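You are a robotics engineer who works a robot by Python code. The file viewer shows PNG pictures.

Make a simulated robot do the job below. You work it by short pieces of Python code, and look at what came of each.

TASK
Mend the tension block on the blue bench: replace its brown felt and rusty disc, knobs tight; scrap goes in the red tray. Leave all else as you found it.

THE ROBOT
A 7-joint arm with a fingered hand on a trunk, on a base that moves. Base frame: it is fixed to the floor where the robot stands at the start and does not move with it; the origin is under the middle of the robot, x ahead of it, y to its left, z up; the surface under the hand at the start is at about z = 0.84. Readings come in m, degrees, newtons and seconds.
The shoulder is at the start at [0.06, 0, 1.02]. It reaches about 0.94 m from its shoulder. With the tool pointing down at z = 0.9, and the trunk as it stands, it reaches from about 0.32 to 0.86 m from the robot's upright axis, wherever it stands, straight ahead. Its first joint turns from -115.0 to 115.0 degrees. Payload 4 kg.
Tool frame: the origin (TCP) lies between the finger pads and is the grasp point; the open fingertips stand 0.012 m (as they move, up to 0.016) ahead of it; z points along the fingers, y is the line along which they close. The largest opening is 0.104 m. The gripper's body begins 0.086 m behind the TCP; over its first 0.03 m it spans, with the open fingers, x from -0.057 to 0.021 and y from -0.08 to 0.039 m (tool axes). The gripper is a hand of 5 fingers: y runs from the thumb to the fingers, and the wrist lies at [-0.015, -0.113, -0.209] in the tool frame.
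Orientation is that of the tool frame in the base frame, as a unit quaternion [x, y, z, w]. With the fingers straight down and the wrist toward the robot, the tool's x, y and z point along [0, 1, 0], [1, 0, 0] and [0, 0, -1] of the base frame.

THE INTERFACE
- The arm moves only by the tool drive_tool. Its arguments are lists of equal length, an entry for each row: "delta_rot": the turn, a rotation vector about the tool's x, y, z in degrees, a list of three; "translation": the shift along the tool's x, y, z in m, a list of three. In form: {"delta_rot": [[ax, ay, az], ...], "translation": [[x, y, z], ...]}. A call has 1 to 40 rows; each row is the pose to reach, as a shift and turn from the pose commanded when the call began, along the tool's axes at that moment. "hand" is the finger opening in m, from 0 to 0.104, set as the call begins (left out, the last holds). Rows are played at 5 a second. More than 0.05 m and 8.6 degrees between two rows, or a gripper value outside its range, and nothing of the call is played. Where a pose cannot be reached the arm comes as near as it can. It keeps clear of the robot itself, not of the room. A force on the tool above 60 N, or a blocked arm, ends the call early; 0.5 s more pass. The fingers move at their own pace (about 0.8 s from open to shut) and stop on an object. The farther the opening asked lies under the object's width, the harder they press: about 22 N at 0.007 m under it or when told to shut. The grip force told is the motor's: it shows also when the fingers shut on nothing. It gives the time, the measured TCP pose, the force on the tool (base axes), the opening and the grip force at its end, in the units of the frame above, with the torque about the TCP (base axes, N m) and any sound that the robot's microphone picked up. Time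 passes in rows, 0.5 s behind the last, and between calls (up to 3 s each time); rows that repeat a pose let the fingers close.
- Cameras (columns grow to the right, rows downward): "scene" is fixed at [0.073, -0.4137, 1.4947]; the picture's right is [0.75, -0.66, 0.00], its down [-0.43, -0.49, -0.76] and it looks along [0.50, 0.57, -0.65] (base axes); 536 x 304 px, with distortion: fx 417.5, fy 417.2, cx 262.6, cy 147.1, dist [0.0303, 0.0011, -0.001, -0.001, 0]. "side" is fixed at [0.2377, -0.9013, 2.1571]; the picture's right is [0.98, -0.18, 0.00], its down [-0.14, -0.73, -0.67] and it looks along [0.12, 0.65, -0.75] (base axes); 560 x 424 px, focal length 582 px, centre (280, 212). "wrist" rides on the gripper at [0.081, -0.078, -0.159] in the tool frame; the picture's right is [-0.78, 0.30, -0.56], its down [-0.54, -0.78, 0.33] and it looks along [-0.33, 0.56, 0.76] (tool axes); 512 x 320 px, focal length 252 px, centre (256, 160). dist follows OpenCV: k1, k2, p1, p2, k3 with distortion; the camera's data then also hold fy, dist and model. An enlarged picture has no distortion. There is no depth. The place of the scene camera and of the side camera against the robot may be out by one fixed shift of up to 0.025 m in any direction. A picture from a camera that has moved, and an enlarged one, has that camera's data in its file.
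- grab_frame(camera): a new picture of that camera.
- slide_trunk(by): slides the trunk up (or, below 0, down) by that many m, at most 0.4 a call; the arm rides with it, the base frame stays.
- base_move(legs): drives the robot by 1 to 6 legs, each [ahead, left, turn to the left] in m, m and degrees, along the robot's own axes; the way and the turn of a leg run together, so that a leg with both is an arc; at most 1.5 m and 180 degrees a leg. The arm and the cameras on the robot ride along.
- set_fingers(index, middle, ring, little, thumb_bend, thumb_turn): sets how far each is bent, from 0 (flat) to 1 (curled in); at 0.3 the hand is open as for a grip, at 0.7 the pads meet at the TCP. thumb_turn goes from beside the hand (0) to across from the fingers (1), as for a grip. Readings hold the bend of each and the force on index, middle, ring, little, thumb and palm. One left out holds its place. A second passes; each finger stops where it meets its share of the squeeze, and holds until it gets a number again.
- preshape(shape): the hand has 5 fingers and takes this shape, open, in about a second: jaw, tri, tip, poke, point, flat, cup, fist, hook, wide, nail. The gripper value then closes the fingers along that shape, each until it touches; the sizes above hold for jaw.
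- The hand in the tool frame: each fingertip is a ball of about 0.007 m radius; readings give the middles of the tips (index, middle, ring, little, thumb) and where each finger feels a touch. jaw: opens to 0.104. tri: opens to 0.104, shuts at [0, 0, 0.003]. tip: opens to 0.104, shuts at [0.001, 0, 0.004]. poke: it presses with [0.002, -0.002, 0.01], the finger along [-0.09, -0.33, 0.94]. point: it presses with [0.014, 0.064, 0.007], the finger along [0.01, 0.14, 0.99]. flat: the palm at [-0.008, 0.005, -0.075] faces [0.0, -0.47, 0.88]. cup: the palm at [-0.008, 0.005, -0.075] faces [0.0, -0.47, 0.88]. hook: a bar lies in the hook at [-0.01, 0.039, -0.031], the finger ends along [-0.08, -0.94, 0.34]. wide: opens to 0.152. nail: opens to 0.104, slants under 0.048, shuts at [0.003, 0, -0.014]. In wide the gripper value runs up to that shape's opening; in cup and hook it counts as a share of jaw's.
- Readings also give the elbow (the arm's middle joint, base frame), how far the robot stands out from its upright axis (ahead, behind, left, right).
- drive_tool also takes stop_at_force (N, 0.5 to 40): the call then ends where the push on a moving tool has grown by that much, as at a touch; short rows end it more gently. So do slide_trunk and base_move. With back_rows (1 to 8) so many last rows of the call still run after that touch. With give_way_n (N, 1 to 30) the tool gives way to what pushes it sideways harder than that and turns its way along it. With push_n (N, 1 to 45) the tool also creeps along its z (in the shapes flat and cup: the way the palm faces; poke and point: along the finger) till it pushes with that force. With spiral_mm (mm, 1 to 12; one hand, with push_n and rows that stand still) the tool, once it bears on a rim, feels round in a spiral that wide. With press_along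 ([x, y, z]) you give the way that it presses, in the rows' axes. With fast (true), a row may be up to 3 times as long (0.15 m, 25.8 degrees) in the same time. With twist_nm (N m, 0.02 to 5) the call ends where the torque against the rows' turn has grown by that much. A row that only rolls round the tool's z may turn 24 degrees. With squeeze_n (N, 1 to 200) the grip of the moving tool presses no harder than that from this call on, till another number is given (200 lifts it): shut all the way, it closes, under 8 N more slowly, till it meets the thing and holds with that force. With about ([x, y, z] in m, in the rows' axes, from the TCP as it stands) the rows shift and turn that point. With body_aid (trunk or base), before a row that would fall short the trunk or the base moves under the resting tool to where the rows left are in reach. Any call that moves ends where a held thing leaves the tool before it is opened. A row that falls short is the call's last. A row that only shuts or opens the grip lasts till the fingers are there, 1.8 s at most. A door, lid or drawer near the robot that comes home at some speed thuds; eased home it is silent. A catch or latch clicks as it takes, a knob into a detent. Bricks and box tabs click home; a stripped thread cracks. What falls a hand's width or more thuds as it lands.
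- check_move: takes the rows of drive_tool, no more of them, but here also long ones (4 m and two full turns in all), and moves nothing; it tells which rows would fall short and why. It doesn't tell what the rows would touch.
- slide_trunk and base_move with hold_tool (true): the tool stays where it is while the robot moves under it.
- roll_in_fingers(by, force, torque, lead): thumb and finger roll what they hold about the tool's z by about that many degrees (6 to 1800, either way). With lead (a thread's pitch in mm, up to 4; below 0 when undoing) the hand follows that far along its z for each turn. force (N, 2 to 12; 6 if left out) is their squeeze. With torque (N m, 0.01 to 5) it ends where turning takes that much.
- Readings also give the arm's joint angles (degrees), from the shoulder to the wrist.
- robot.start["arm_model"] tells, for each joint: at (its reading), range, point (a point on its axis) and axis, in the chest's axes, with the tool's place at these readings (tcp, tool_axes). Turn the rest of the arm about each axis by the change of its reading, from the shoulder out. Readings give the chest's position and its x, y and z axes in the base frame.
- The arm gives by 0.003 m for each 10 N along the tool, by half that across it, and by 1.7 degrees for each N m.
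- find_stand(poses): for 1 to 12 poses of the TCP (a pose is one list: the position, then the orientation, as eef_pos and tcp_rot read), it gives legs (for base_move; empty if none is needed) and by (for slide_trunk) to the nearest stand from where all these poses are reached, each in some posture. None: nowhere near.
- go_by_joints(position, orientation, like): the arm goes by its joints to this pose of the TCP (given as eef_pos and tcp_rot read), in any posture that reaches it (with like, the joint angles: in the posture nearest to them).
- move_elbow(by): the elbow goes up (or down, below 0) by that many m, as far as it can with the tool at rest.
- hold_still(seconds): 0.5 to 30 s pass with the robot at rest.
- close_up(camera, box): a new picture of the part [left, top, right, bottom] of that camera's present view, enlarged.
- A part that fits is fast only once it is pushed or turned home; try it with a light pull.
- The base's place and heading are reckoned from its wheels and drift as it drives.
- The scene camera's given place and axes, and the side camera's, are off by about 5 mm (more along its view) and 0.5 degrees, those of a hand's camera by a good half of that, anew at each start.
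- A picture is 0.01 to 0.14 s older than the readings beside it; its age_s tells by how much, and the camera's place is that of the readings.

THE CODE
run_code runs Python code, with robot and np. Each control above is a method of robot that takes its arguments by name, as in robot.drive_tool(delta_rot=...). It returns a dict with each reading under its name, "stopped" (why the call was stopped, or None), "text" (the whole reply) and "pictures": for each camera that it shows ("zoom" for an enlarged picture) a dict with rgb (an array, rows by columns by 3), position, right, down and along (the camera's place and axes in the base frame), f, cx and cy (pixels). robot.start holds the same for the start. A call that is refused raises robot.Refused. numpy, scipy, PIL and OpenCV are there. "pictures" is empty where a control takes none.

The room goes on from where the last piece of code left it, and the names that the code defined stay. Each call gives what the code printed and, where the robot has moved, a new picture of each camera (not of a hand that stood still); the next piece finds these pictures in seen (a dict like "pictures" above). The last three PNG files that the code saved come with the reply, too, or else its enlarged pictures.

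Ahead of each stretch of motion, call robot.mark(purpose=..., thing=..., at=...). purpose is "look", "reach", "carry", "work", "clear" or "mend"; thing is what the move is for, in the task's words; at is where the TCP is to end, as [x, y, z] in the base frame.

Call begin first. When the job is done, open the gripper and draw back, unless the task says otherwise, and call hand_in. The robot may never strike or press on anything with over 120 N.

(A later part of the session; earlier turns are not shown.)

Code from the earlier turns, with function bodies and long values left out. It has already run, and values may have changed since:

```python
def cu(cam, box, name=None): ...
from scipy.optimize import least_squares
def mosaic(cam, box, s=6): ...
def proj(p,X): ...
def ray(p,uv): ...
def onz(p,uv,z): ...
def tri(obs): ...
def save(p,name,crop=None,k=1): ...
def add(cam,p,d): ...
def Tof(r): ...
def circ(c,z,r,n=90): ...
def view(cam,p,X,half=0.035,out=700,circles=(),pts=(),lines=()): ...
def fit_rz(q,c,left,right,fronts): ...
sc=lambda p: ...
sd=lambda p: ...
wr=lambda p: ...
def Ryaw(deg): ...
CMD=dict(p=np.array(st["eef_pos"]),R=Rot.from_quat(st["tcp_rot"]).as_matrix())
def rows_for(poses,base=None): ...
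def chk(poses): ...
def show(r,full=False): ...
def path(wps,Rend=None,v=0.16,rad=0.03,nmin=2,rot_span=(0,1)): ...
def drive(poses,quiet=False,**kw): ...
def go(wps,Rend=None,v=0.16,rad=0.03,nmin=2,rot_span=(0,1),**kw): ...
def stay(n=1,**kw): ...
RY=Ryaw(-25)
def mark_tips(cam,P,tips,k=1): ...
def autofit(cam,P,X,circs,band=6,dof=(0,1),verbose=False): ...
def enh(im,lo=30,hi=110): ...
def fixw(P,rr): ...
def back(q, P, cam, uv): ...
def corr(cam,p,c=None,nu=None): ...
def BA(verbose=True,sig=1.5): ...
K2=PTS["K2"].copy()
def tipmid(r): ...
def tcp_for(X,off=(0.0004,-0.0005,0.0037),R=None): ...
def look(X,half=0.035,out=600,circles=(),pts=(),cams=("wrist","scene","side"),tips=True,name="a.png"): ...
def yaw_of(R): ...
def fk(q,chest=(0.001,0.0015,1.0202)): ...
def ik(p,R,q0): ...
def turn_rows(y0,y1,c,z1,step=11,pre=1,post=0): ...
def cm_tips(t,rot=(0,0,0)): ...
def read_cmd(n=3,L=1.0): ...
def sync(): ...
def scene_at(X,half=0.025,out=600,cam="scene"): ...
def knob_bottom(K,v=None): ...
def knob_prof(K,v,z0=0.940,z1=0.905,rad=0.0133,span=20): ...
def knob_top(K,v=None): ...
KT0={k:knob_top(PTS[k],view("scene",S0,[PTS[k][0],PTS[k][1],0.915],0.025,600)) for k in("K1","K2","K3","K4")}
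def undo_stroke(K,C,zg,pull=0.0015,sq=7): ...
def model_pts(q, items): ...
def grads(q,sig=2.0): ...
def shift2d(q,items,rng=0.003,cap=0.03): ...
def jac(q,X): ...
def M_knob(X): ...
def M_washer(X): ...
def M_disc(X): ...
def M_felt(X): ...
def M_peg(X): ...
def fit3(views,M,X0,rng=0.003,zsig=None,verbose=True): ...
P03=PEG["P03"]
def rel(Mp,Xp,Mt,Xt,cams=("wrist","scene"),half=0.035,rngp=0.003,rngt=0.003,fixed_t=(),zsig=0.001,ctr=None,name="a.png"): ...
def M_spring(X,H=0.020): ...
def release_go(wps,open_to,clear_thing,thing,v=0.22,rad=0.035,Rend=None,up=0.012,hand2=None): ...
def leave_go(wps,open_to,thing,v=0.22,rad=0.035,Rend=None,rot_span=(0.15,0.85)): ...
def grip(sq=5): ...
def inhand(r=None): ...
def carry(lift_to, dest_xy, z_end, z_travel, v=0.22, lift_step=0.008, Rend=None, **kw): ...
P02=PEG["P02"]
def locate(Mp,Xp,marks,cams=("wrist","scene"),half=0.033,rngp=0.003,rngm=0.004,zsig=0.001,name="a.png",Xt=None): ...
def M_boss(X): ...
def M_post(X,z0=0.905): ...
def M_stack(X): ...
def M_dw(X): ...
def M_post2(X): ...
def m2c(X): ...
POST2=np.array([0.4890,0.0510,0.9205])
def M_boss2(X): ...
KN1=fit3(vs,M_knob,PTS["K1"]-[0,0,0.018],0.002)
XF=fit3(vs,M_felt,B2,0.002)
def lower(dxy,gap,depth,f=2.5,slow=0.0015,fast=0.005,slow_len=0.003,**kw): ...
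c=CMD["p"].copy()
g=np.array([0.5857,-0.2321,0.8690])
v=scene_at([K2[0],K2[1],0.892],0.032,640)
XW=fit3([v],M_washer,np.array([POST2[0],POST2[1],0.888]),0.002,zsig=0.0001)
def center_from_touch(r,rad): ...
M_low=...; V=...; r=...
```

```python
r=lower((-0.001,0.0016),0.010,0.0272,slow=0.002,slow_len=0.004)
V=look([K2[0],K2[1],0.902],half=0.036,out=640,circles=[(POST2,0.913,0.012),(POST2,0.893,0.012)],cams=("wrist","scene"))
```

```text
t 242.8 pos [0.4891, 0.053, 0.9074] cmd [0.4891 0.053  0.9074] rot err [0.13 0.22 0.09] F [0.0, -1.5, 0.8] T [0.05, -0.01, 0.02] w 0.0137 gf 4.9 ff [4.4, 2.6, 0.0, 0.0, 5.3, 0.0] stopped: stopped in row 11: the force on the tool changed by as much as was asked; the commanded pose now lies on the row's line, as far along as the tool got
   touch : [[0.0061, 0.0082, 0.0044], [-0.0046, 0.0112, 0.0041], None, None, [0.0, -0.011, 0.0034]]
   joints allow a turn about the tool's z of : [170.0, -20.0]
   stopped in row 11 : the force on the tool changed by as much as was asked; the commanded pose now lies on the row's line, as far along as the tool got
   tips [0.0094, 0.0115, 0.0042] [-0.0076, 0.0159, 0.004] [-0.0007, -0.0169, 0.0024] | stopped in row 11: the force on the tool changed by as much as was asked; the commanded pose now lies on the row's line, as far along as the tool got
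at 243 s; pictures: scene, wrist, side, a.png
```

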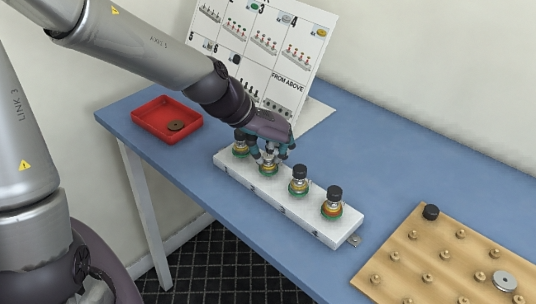

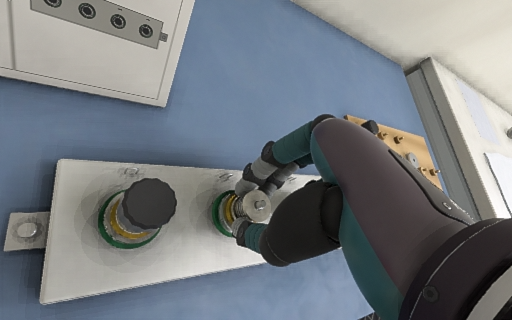

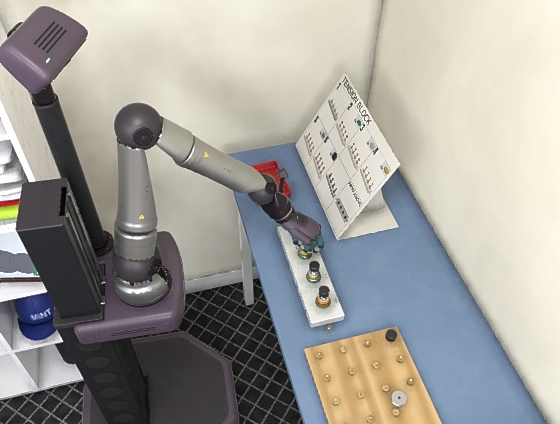

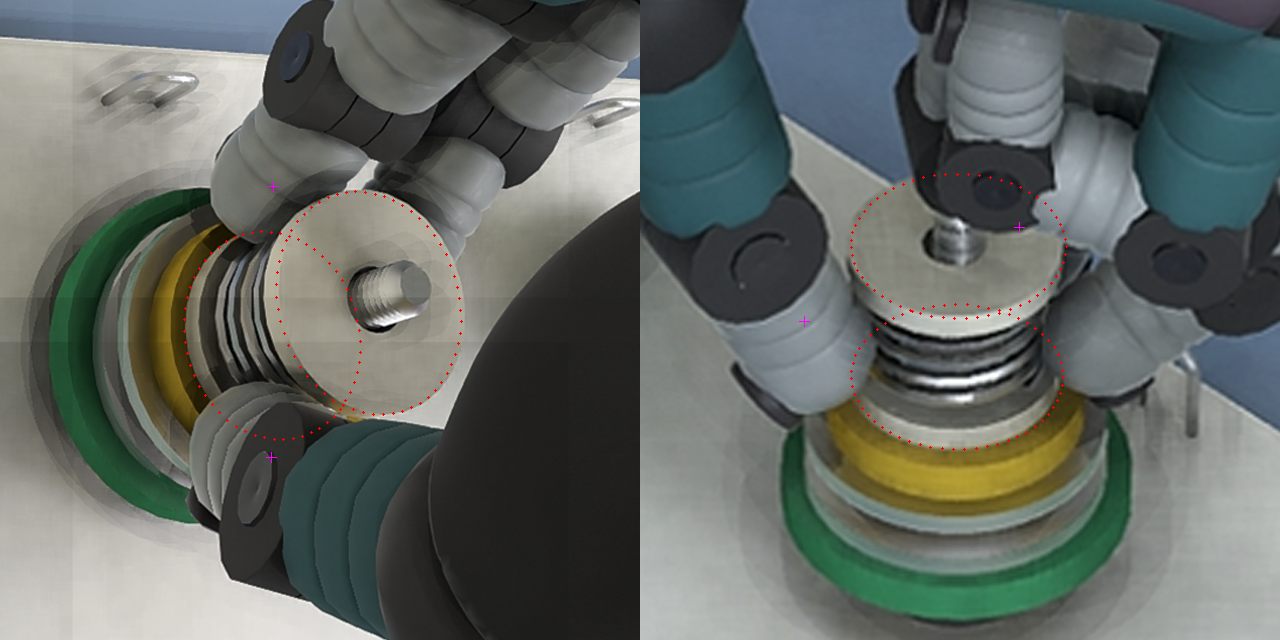

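```python
c=CMD["p"].copy(); g=np.array([0.6487,-0.2263,0.8668])
robot.mark(purpose="reach",thing="knob of post 2",at=g.tolist())
r=drive([(c,CMD["R"])]+path([[c[0],c[1],0.995],[g[0],g[1],0.955],g],RY,0.22,0.035),hand=0.041)
V=look([P03[0],P03[1],0.862],half=0.036,out=640,circles=[(P03,0.8708,0.012)],cams=("wrist","scene"),name=None)
v=scene_at([K2[0],K2[1],0.9],0.032,640); XS=fit3([v],M_spring,np.array([POST2[0],POST2[1],0.893]),0.002,zsig=0.0001)
save(np.hstack([V["wrist"]["rgb"],V["scene"]["rgb"],v["rgb"]]),"a.png")
```

```text
t 247.8 pos [0.6491, -0.2265, 0.8679] cmd [ 0.6487 -0.2263  0.8668] rot err [0.13 0.22 0.19] F [-0.1, 0.2, 1.3] T [0.02, 0.02, 0.03] w 0.0414 gf 0.0 ff [0.0, 0.1, 0.0, 0.0, 0.0, 0.0] stopped: None
   joints allow a turn about the tool's z of : [120.0, -110.0]
   tips [0.009, 0.0286, 0.0034] [-0.0077, 0.0284, 0.0043] [0.0006, -0.0296, 0.0027] | chest axes: [[1.0, 0.0, -0.0018], [0.0, 1.0, 0.0], [0.0018, 0.0, 1.0]]
   fit [0.4886 0.0514 0.893 ] scores [0.79] resid mm [ 0. -0.  0.]
at 248 s; pictures: scene, wrist, side, a.png
```

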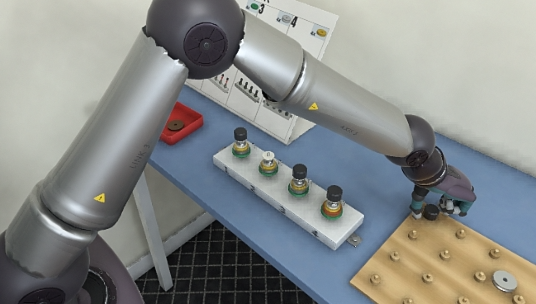

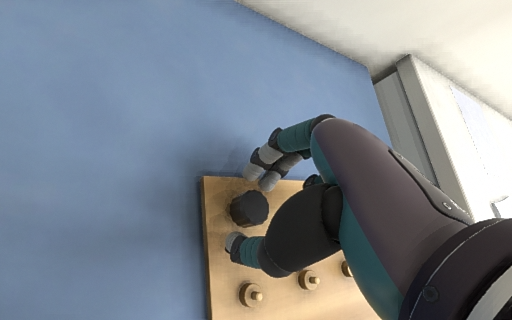

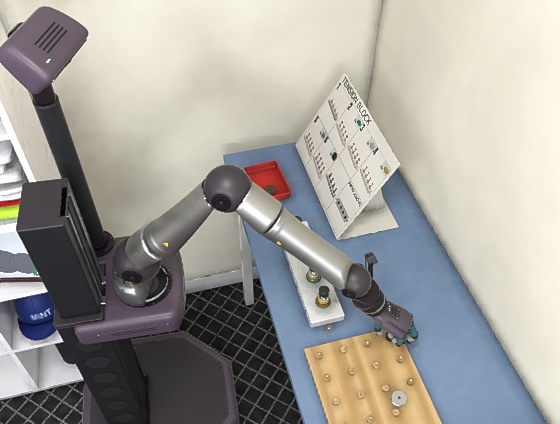

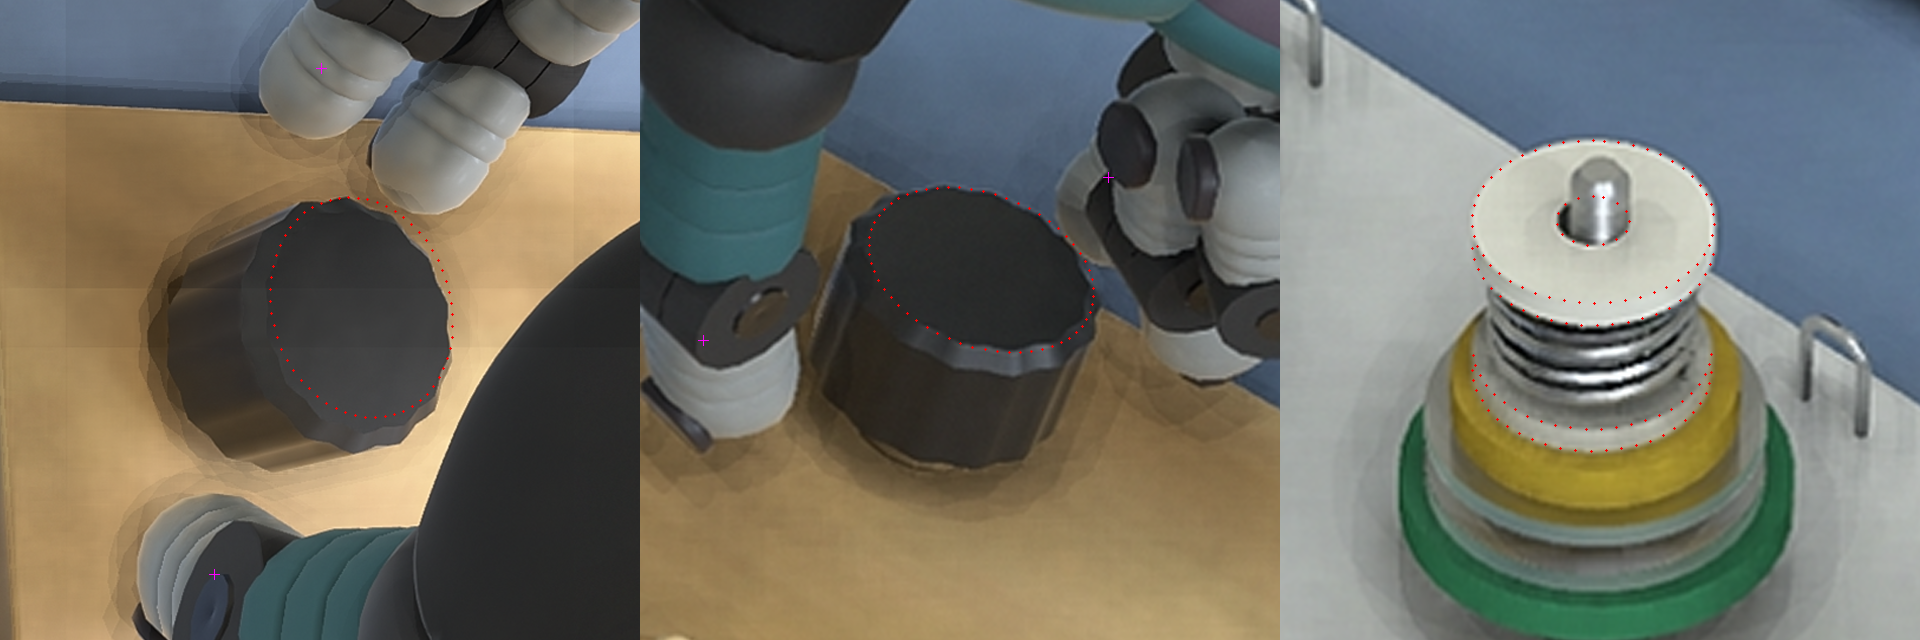

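```python
r=grip(7); print(r["fingertips"],center_from_touch(r,0.0128))
if min(r["finger forces"][0],r["finger forces"][1],r["finger forces"][4])>0.3:
    d=POST2[:2]-(RY@np.array([-0.0012,-0.0003,0]))[:2]
    robot.mark(purpose="carry",thing="knob of post 2",at=[d[0],d[1],0.930])
    r=carry(0.884,d,0.9410,(0.965,0.99),v=0.22,lift_step=0.006)
    def M_st(X): x,y,z=X; return [(x,y,z,0.020,"front"),(x,y,z+0.005,0.020,"front")]
    X,V=locate(M_knob,[POST2[0],POST2[1],0.9285],[(M_st,XF,0.035),(M_low,XW,0.03)],Xt=POST2,half=0.036)
```

```text
t 249.9 pos [0.6486, -0.2262, 0.8682] cmd [ 0.6487 -0.2263  0.8668] rot err [0.13 0.22 0.09] F [1.3, 0.0, 0.0] T [0.01, 0.01, 0.01] w 0.0189 gf 5.2 ff [1.9, 3.0, 0.1, 0.0, 5.1, 0.0] stopped: None
   mean force : [0.01, -0.13, 0.23]
   touch : [[0.0058, 0.0119, 0.0045], [-0.0056, 0.0137, 0.0042], None, None, [0.001, -0.0121, 0.0027]]
   joints allow a turn about the tool's z of : [120.0, -110.0]
   tips [0.0092, 0.0162, 0.0039] [-0.0081, 0.0176, 0.0036] [-0.0004, -0.0176, 0.0029] | chest axes: [[1.0, -0.0001, -0.0018], [0.0001, 1.0, 0.0001], [0.0018, -0.0001, 1.0]]
[[0.0092, 0.0162, 0.0039], [-0.0081, 0.0176, 0.0036], [-0.025, -0.0061, -0.0632], [-0.0358, -0.0067, -0.0684], [-0.0004, -0.0176, 0.0029]] [-0.00126508  0.00109586]
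t 254.8 pos [0.4894, 0.0515, 0.9409] cmd [0.4898 0.052  0.941 ] rot err [0.13 0.22 0.09] F [0.2, -0.8, -0.2] T [0.0, -0.02, -0.01] w 0.0187 gf 7.4 ff [3.2, 4.1, 0.0, 0.0, 6.7, 0.0] stopped: None
   touch : [[0.0049, 0.0122, 0.004], [-0.0055, 0.0137, 0.0034], None, None, [0.0017, -0.0123, 0.0029]]
   joints allow a turn about the tool's z of : [170.0, -10.0]
   tips [0.0092, 0.0162, 0.0039] [-0.0089, 0.017, 0.0039] [-0.0004, -0.0176, 0.0029] | chest axes: [[1.0, 0.0, -0.0009], [0.0, 1.0, -0.0009], [0.0009, 0.0009, 1.0]]
   mark [0.4892 0.0515 0.8741] [1.41 0.42] 0.92
   mark [0.4886 0.0507 0.888 ] [-0.18  0.63] 0.71
   world minus map, as the wrist sees it, mm [-0.21 -1.53 -1.74] resid [-0.77  0.09  0.76 -0.1 ]
   fit [0.4907 0.0517 0.9278] scores [0.58, 0.64] resid mm [-0.1   0.25  0.23 -0.16 -0.14]
   minus target mm [1.65 0.7  7.3 ]
at 255 s; pictures: scene, wrist, side, a.png
```

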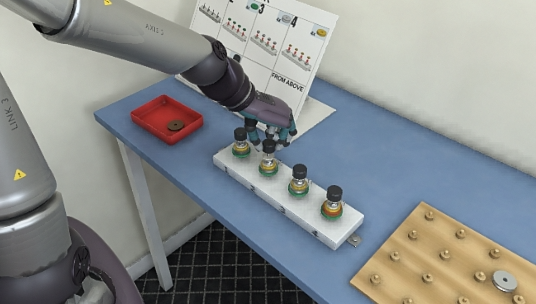

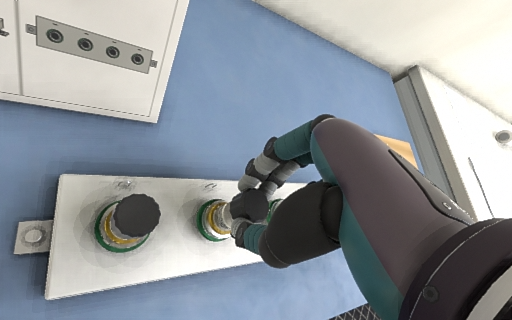

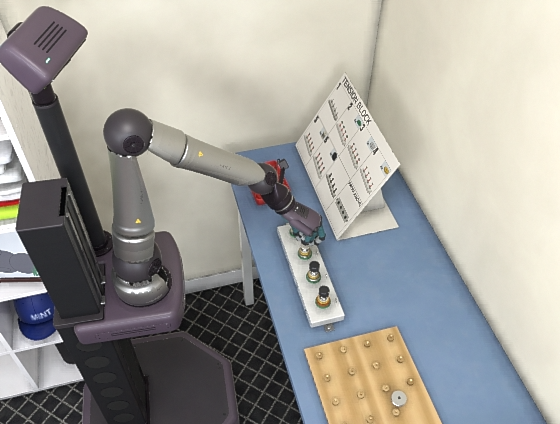

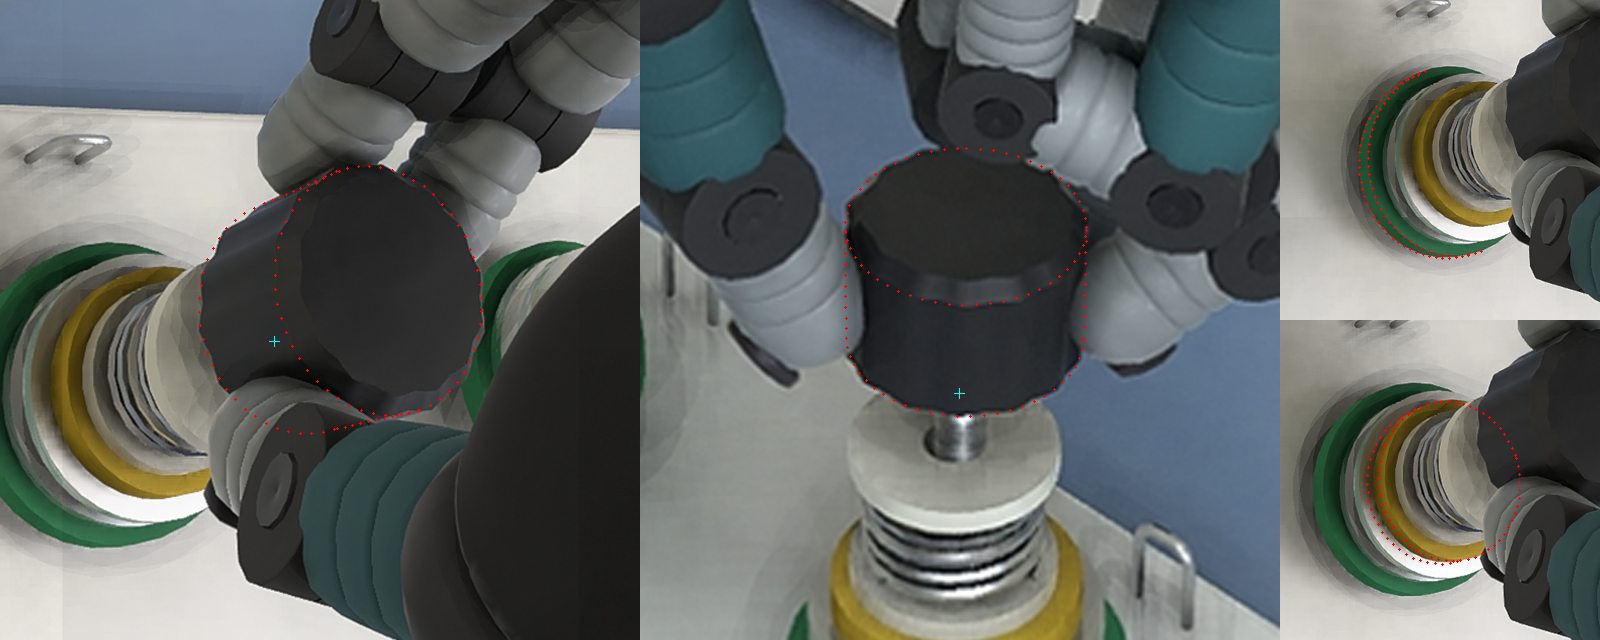

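```python
v=scene_at([K2[0],K2[1],0.885],0.032,640); XF2=fit3([v],M_st,XF,0.0015,zsig=0.0001)
X,V=locate(M_knob,[POST2[0],POST2[1],0.9285],[(M_st,XF2,0.035),(M_knob,KN1,0.035)],Xt=POST2,half=0.036)
```

```text
fit [0.4891 0.051  0.8741] scores [0.8] resid mm [-0.  0.  0.]
   mark [0.4891 0.051  0.8741] [0.96 0.36] 0.92
   mark [0.4827 0.1318 0.9129] [1.74 1.2 ] 0.9
   world minus map, as the wrist sees it, mm [-0.47 -1.85 -1.57] resid [ 0.05  0.4  -0.05 -0.42]
   fit [0.4909 0.0519 0.9275] scores [0.58, 0.65] resid mm [-0.1   0.27  0.25 -0.18 -0.19]
   minus target mm [1.87 0.92 7.05]
at 255 s; pictures: a.png
```

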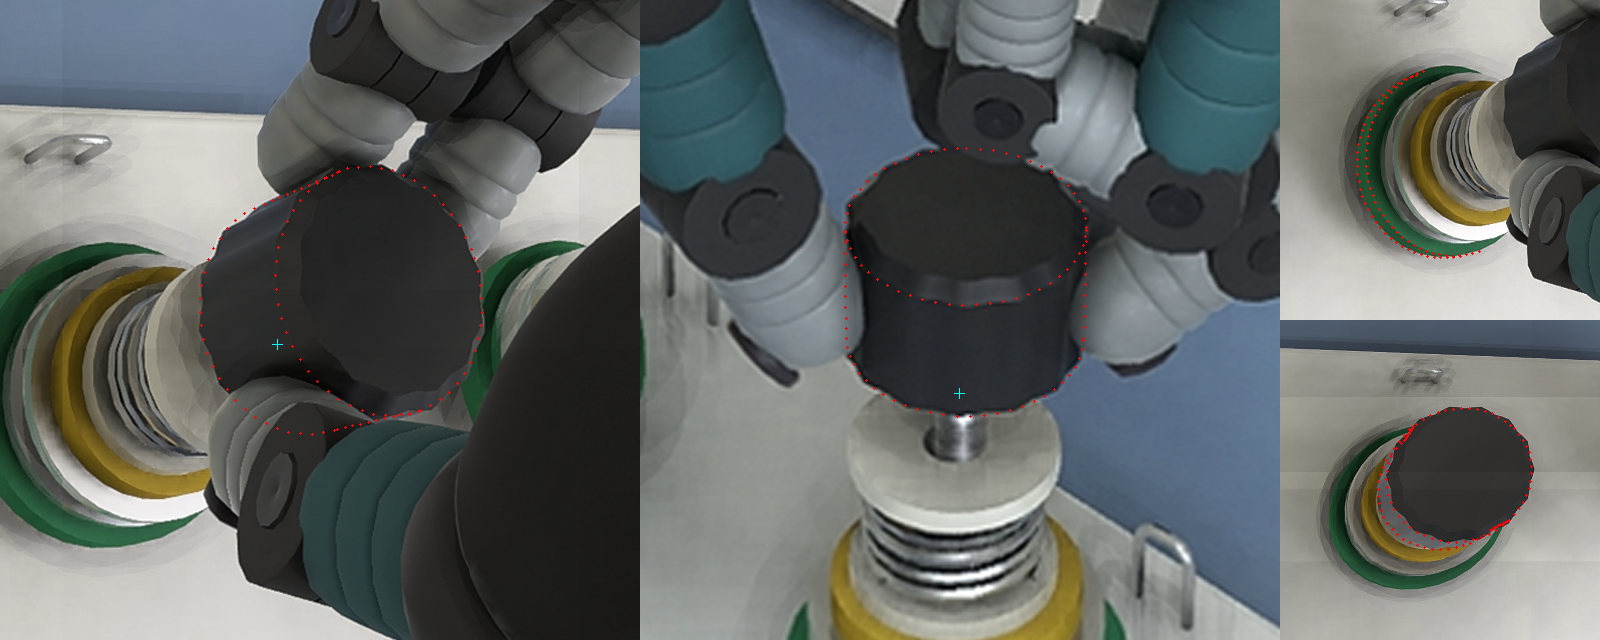

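```python
r=lower((-0.0014,-0.0005),0.0075,0.0055,f=2.0,slow=0.001,slow_len=0.006)
v=scene_at([K2[0],K2[1],0.915]); print("knob top",knob_top(K2,v),"was",KT0["K2"]); 
V=look([K2[0],K2[1],0.922],half=0.03,out=600,circles=[(POST2,0.9172,0.0134)],cams=("wrist","scene"))
```

```text
t 257.4 pos [0.4888, 0.0516, 0.9304] cmd [0.4888 0.0516 0.9304] rot err [0.1  0.06 0.09] F [-0.1, -0.4, 1.0] T [-0.04, -0.02, 0.0] w 0.0188 gf 7.0 ff [3.2, 4.5, 0.0, 0.0, 7.1, 0.0] stopped: stopped in row 10: the force on the tool changed by as much as was asked; the commanded pose now lies on the row's line, as far along as the tool got
   touch : [[0.0047, 0.0116, 0.0038], [-0.0053, 0.0119, 0.0035], None, None, [0.0003, -0.0129, 0.002]]
   joints allow a turn about the tool's z of : [170.0, -10.0]
   stopped in row 10 : the force on the tool changed by as much as was asked; the commanded pose now lies on the row's line, as far along as the tool got
   tips [0.0092, 0.0162, 0.0039] [-0.0089, 0.017, 0.0039] [-0.0004, -0.0176, 0.0029] | stopped in row 10: the force on the tool changed by as much as was asked; the commanded pose now lies on the row's line, as far along as the tool got
knob top 0.9335000000000006 was 0.929450000000001
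at 257 s; pictures: scene, wrist, side, a.png
```

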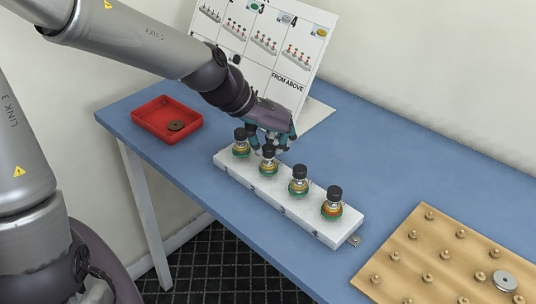

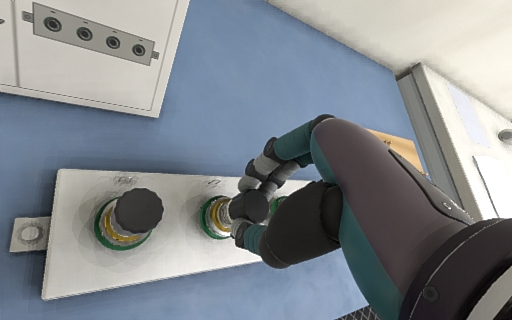

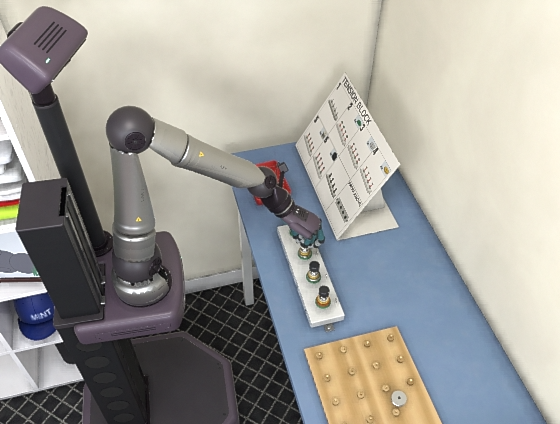

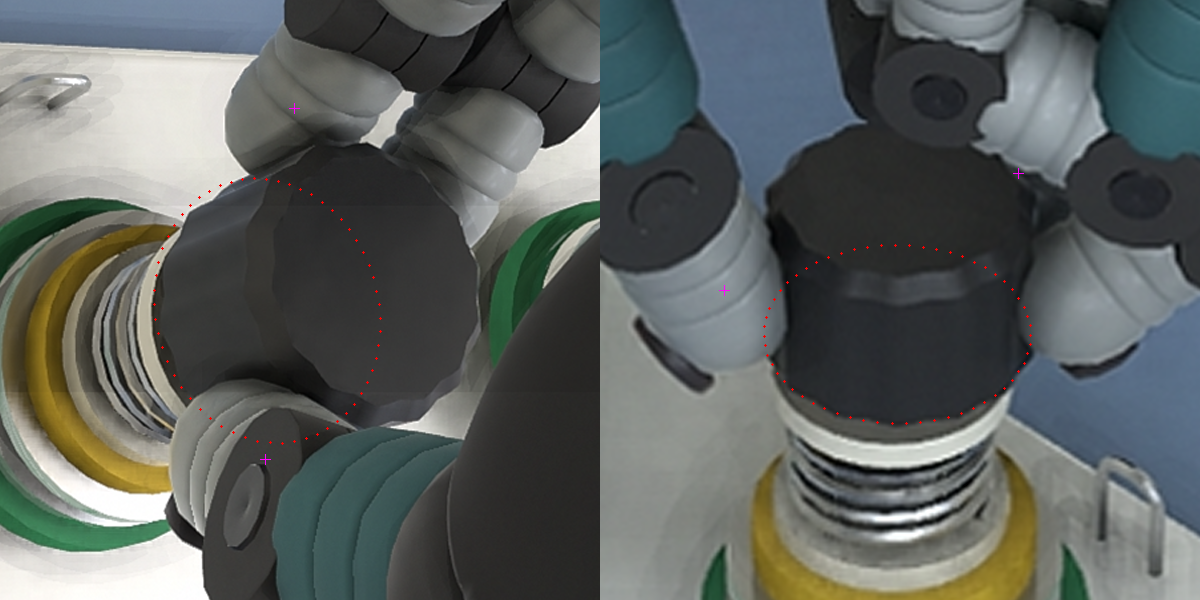

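```python
def screw_rows(y0,y1,C,dz,step=12,pre=1,dz0=0.0):
    n=int(np.ceil(abs(y1-y0)/step))+2
    w=np.ones(n); w[0]=w[-1]=0.35; w[1]=w[-2]=0.75; s=np.cumsum(w)/w.sum()
    p0=CMD["p"].copy(); e=p0[:2]-np.asarray(C); out=[(p0,CMD["R"])]*pre
    for u in s:
        a=np.radians((y1-y0)*u); ee=np.array([[np.cos(a),-np.sin(a)],[np.sin(a),np.cos(a)]])@e
        out.append((np.r_[np.asarray(C)+ee,p0[2]+dz*u+dz0*min(1,u*5)],Ryaw(y0+(y1-y0)*u)))
    return out
def brief(r,tag=""):
    print(tag,"t",r["time_s"],"pos",r["eef_pos"],"yaw",round(yaw_of(Tof(r)[1]),1),"F",r["contact_force"],"T",r["torque"],"ff",r["finger forces"],"w",r["width"],"stopped",r["stopped"],{k:r[k] for k in r if "sound" in k or "heard" in k})
C2=np.array([0.4894,0.0506])
robot.mark(purpose="work",thing="knob of post 2",at=[C2[0],C2[1],0.9265])
r=drive(screw_rows(-25,-145,C2,-0.00033,pre=0,dz0=-0.0005),twist_nm=0.15,quiet=True); brief(r); print(r["text"])
V=look([K2[0],K2[1],0.922],half=0.03,out=600,circles=[(POST2,0.9172,0.0134)])
```

```text
t 260.3 pos [0.4911, 0.0503, 0.9286] yaw -145.0 F [-1.2, -2.5, 1.6] T [-0.01, 0.05, 0.01] ff [5.4, 4.6, 0.1, 0.1, 5.9, 0.0] w 0.0204 stopped None {}
time_s: 260.3
eef_pos: [0.4911, 0.0503, 0.9286]
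tcp_rot: [0.887, -0.462, 0.0, 0.002]
contact_force: [-1.2, -2.5, 1.6]
torque: [-0.01, 0.05, 0.01]
width: 0.0204
grasp_force: 7.2
shape: tri
bend: [0.63, 0.62, 1.0, 1.0, 0.62, 1.0]
finger forces: [5.4, 4.6, 0.1, 0.1, 5.9, 0.0]
fingertips: [[0.0092, 0.0162, 0.0039], [-0.0089, 0.017, 0.0039], [-0.0248, -0.0032, -0.0653], [-0.0371, -0.0051, -0.0704], [0.0005, -0.017, 0.0031]]
touch: [[0.0061, 0.013, 0.0041], [-0.0056, 0.0133, 0.004], -, -, [0.0018, -0.0123, 0.0025]]
joint angles: [-43.4, 47.5, -49.4, 78.4, 11.5, 98.2, 138.9]
elbow: [0.2491, 0.1797, 1.2573]
joints allow a turn about the tool's z of: [50.0, -130.0]
trunk travel left (down, up): [-0.6, 0.39]
robot x, y, heading: [-0.0012, -0.001, 0.1]
stands out: [0.628, 0.276, 0.276, 0.276]
chest position: [0.0013, 0.0006, 1.0191]
chest axes: [[1.0, 0.0, -0.0014], [0.0, 1.0, -0.001], [0.0014, 0.001, 1.0]]
at 260 s; pictures: scene, wrist, side, a.png
```

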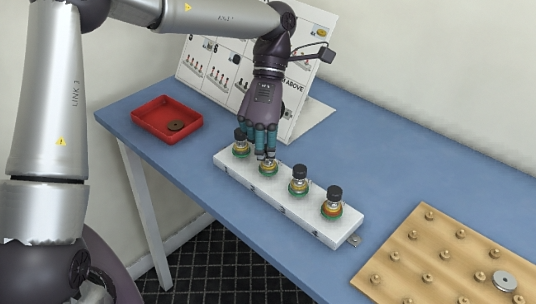

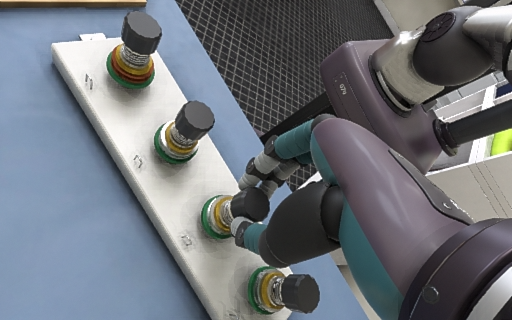

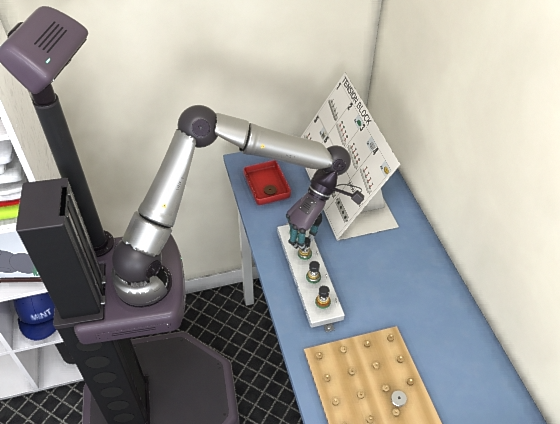

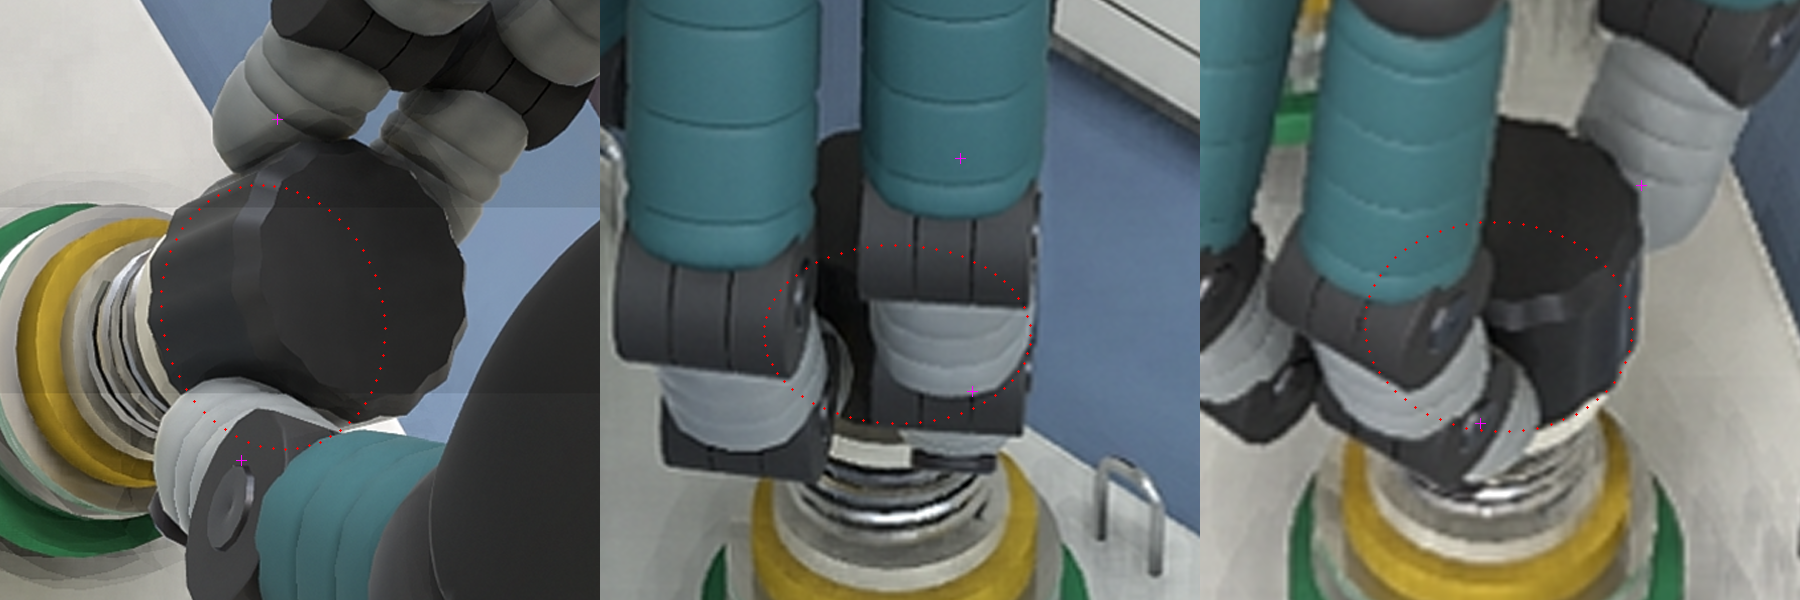

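```python
C2=np.array([0.4891,0.0503])
def back_stroke(C,zg,y=-25,off=(-0.0003,0.0003)):
    tgt=np.asarray(C)-(Ryaw(y)@np.array([off[0],off[1],0]))[:2]
    return drive(turn_rows(yaw_of(CMD["R"]),y,tgt,zg,step=18,pre=1),hand=0.040,quiet=True)
r=back_stroke(C2,0.9300); brief(r)
v=scene_at([K2[0],K2[1],0.915]); kt=knob_top(K2,v); print("knob top",kt); save(v,"a.png")
```

```text
t 263.7 pos [0.4888, 0.0515, 0.9311] yaw -25.0 F [0.0, -0.2, 0.4] T [0.01, -0.03, -0.02] ff [0.0, 0.1, 0.1, 0.1, 0.0, 0.0] w 0.0394 stopped None {}
knob top 0.9331500000000006
at 264 s; pictures: scene, wrist, side, a.png
```

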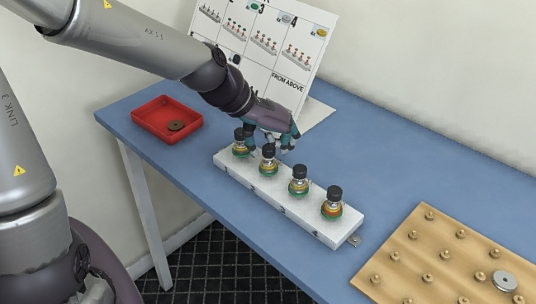

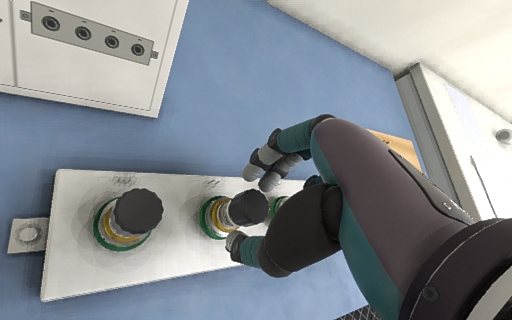

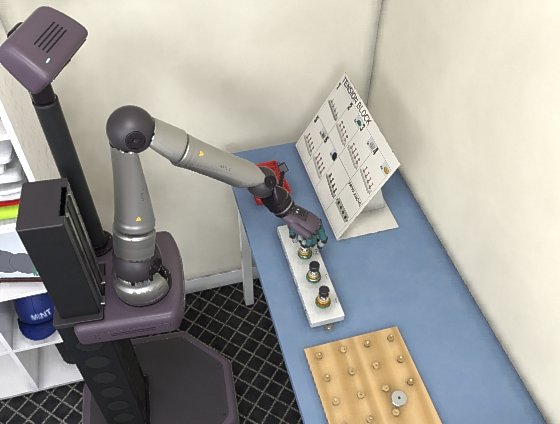

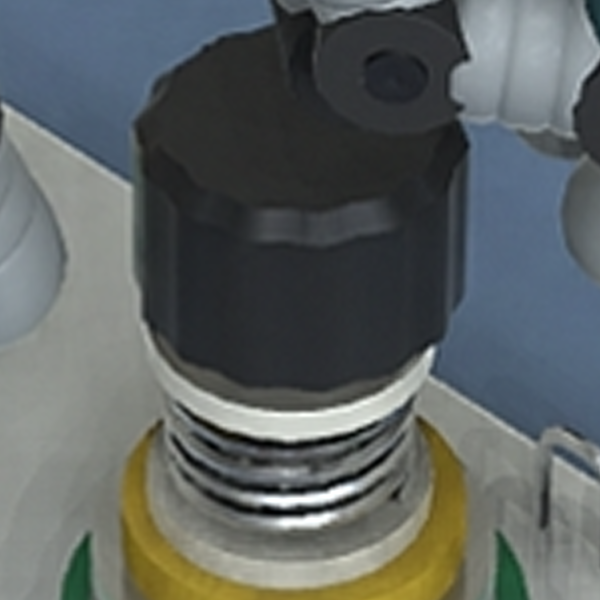

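```python
def run_down(K,C,kt,kt0,nmax=12):
    for i in range(nmax):
        if kt-kt0<0.00052: break
        r=drive(screw_rows(-25,-145,C,-0.00035,pre=1),hand=0.0,squeeze_n=7,twist_nm=0.12,quiet=True); brief(r,"turn")
        if r["stopped"]: sync(); return r,kt
        r=back_stroke(C,0.9263+(kt-0.00033-kt0))
        v=scene_at([K[0],K[1],0.915]); k2=knob_top(K,v); print("   knob above tight, mm",round((k2-kt0)*1000,2)); save(v,"a.png")
        if kt-k2<0.00012: kt=k2; break
        kt=k2
    return r,kt
r,kt=run_down(K2,C2,kt,KT0["K2"])
```

```text
turn t 267.4 pos [0.4887, 0.0492, 0.9288] yaw -144.8 F [-0.7, -1.2, -0.4] T [-0.02, 0.01, 0.0] ff [4.1, 4.2, 0.0, 0.0, 5.9, 0.0] w 0.0171 stopped None {}
   knob above tight, mm 3.35
turn t 274.9 pos [0.489, 0.0494, 0.9285] yaw -145.0 F [0.2, -1.5, 1.2] T [0.03, 0.04, 0.02] ff [3.6, 3.9, 0.1, 0.1, 5.7, 0.1] w 0.0192 stopped None {}
   knob above tight, mm 3.05
turn t 282.2 pos [0.4901, 0.0497, 0.9306] yaw -144.8 F [-1.1, -0.8, 0.1] T [-0.02, 0.0, 0.02] ff [4.7, 4.0, 0.0, 0.0, 6.3, 0.0] w 0.0195 stopped None {}
   knob above tight, mm 2.65
turn t 289.6 pos [0.4885, 0.0491, 0.9281] yaw -145.2 F [-2.4, -1.5, 0.0] T [-0.01, 0.03, 0.02] ff [5.5, 3.7, 0.0, 0.1, 5.0, 0.1] w 0.0181 stopped None {}
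   knob above tight, mm 2.4
turn t 296.9 pos [0.4887, 0.0492, 0.9281] yaw -144.9 F [-1.7, -2.1, -0.3] T [-0.04, 0.01, -0.01] ff [3.6, 4.1, 0.0, 0.0, 5.0, 0.0] w 0.0201 stopped None {}
   knob above tight, mm 2.0
turn t 304.2 pos [0.4888, 0.0497, 0.9278] yaw -144.9 F [-2.2, -1.7, 1.6] T [-0.06, 0.03, 0.0] ff [4.1, 4.8, 0.0, 0.0, 5.9, 0.1] w 0.0185 stopped None {}
   knob above tight, mm 1.75
turn t 311.3 pos [0.4897, 0.0496, 0.9284] yaw -145.0 F [-1.7, -2.1, 0.8] T [-0.01, 0.04, 0.01] ff [5.9, 3.1, 0.1, 0.0, 6.0, 0.1] w 0.0177 stopped None {}
   knob above tight, mm 1.35
turn t 318.4 pos [0.4907, 0.05, 0.9275] yaw -145.0 F [0.9, 1.4, 0.2] T [-0.02, 0.02, 0.02] ff [3.2, 1.4, 0.0, 0.1, 5.1, 0.1] w 0.0186 stopped None {}
   knob above tight, mm 1.0
turn t 325.6 pos [0.489, 0.0496, 0.9279] yaw -145.3 F [-2.1, -0.3, -0.2] T [0.02, 0.02, 0.02] ff [5.1, 4.1, 0.0, 0.0, 5.6, 0.0] w 0.0184 stopped None {}
   knob above tight, mm 0.7
turn t 333.0 pos [0.4891, 0.0502, 0.9264] yaw -145.1 F [-1.4, -1.7, 0.7] T [0.01, 0.06, 0.03] ff [6.0, 3.3, 0.0, 0.0, 5.8, 0.0] w 0.0191 stopped None {}
   knob above tight, mm 0.45
at 336 s; pictures: scene, wrist, side, a.png
```

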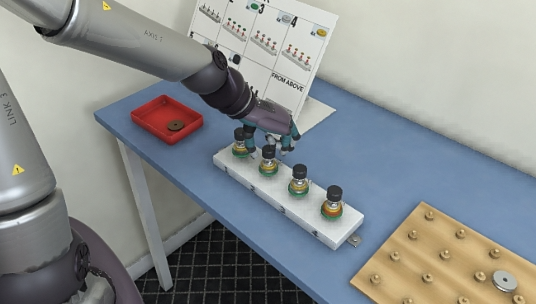

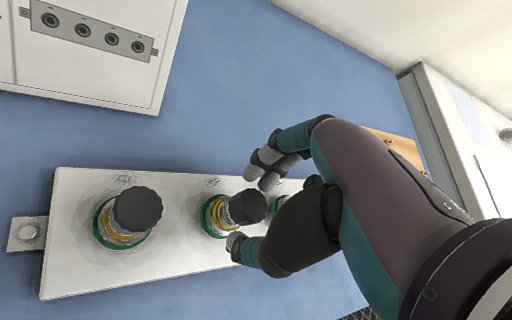

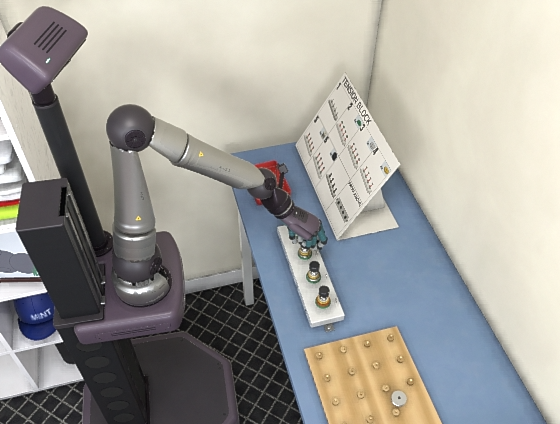

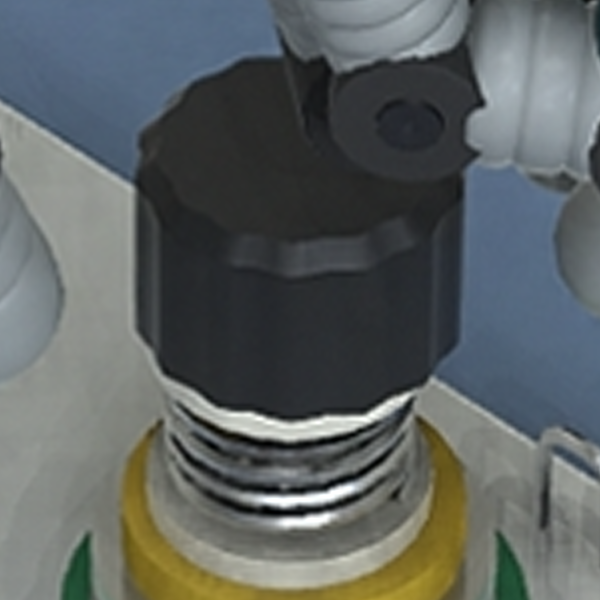

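```python
C2=np.array([0.4888,0.0501])
r=drive(screw_rows(-25,-145,C2,-0.00033,step=9,pre=1),hand=0.0,squeeze_n=12,twist_nm=0.15,quiet=True); brief(r,"turn"); print(r["text"].split("\n")[-1])
if not r["stopped"]:
    r=back_stroke(C2,0.9263)
    v=scene_at([K2[0],K2[1],0.915]); kt=knob_top(K2,v); print("   knob above tight, mm",round((kt-KT0["K2"])*1000,2)); save(v,"a.png")
```

```text
turn t 341.4 pos [0.4884, 0.0502, 0.9255] yaw -144.9 F [0.2, 2.4, 0.4] T [-0.01, -0.02, 0.0] ff [5.3, 5.3, 0.1, 0.0, 11.3, 0.1] w 0.0209 stopped None {}
chest axes: [[1.0, 0.0001, -0.0018], [-0.0001, 1.0, -0.0016], [0.0018, 0.0016, 1.0]]
   knob above tight, mm 0.1
at 345 s; pictures: scene, wrist, side, a.png
```

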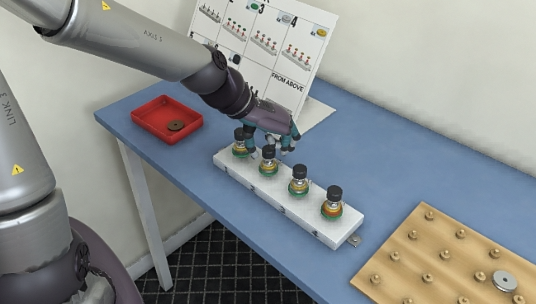

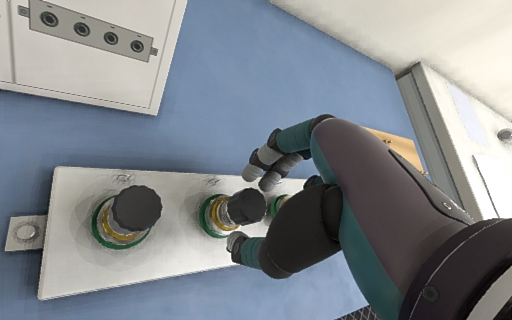

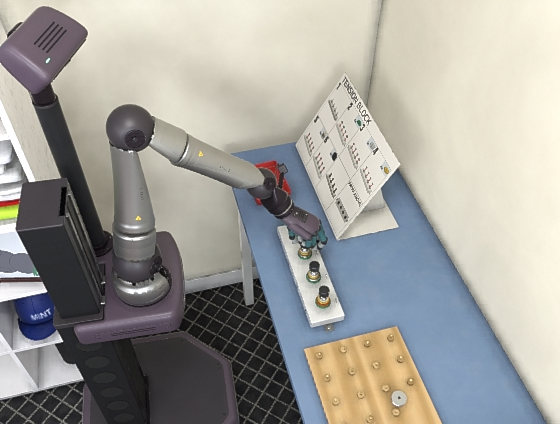

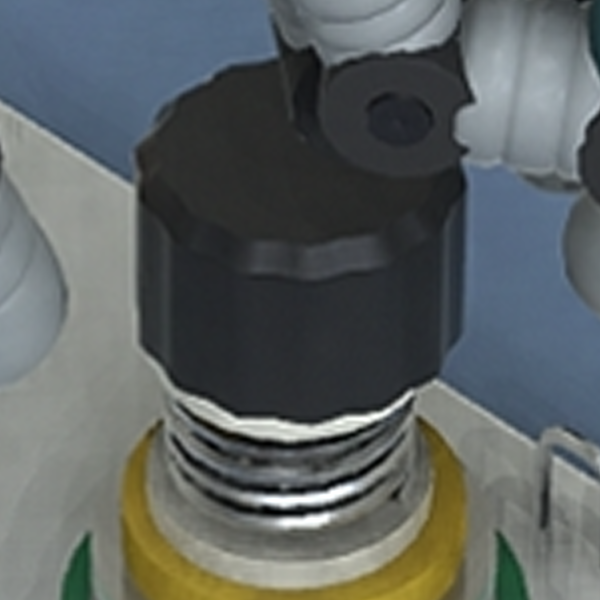

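```python
r=drive(screw_rows(-25,-145,C2,-0.0002,step=5,pre=1),hand=0.0,squeeze_n=12,twist_nm=0.16,quiet=True); brief(r,"turn"); print(r["text"])
V=look([K2[0],K2[1],0.922],half=0.03,out=600,cams=("wrist","scene"))
```

```text
turn t 352.8 pos [0.49, 0.0503, 0.927] yaw -124.2 F [-3.2, -0.8, -0.1] T [0.0, 0.0, 0.14] ff [9.0, 6.6, 0.1, 0.1, 11.2, 0.0] w 0.0175 stopped stopped in row 23: the torque grew by the amount asked; the commanded pose is now the measured one {}
time_s: 352.8
eef_pos: [0.49, 0.0503, 0.927]
tcp_rot: [0.956, -0.294, 0.002, 0.001]
contact_force: [-3.2, -0.8, -0.1]
torque: [0.0, 0.0, 0.14]
width: 0.0175
grasp_force: 11.9
shape: tri
bend: [0.64, 0.64, 1.0, 1.0, 0.62, 1.0]
finger forces: [9.0, 6.6, 0.1, 0.1, 11.2, 0.0]
fingertips: [[0.0092, 0.0139, 0.0039], [-0.0093, 0.015, 0.0048], [-0.0249, -0.0049, -0.0656], [-0.0372, -0.0064, -0.0711], [-0.0013, -0.0176, 0.0032]]
touch: [[0.0064, 0.0113, 0.0042], [-0.0075, 0.0105, 0.0037], -, -, [0.0002, -0.0131, 0.0028]]
joint angles: [-50.5, 44.9, -51.6, 85.1, 4.2, 87.3, 124.6]
elbow: [0.2177, 0.1898, 1.2689]
joints allow a turn about the tool's z of: [70.0, -110.0]
trunk travel left (down, up): [-0.6, 0.39]
robot x, y, heading: [-0.0012, -0.001, 0.1]
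stands out: [0.593, 0.276, 0.276, 0.276]
chest position: [0.0015, 0.0015, 1.0206]
chest axes: [[1.0, 0.0, -0.0012], [0.0, 1.0, -0.0014], [0.0012, 0.0014, 1.0]]
stopped in row 23: the torque grew by the amount asked; the commanded pose is now the measured one
at 353 s; pictures: scene, wrist, side, a.png
```

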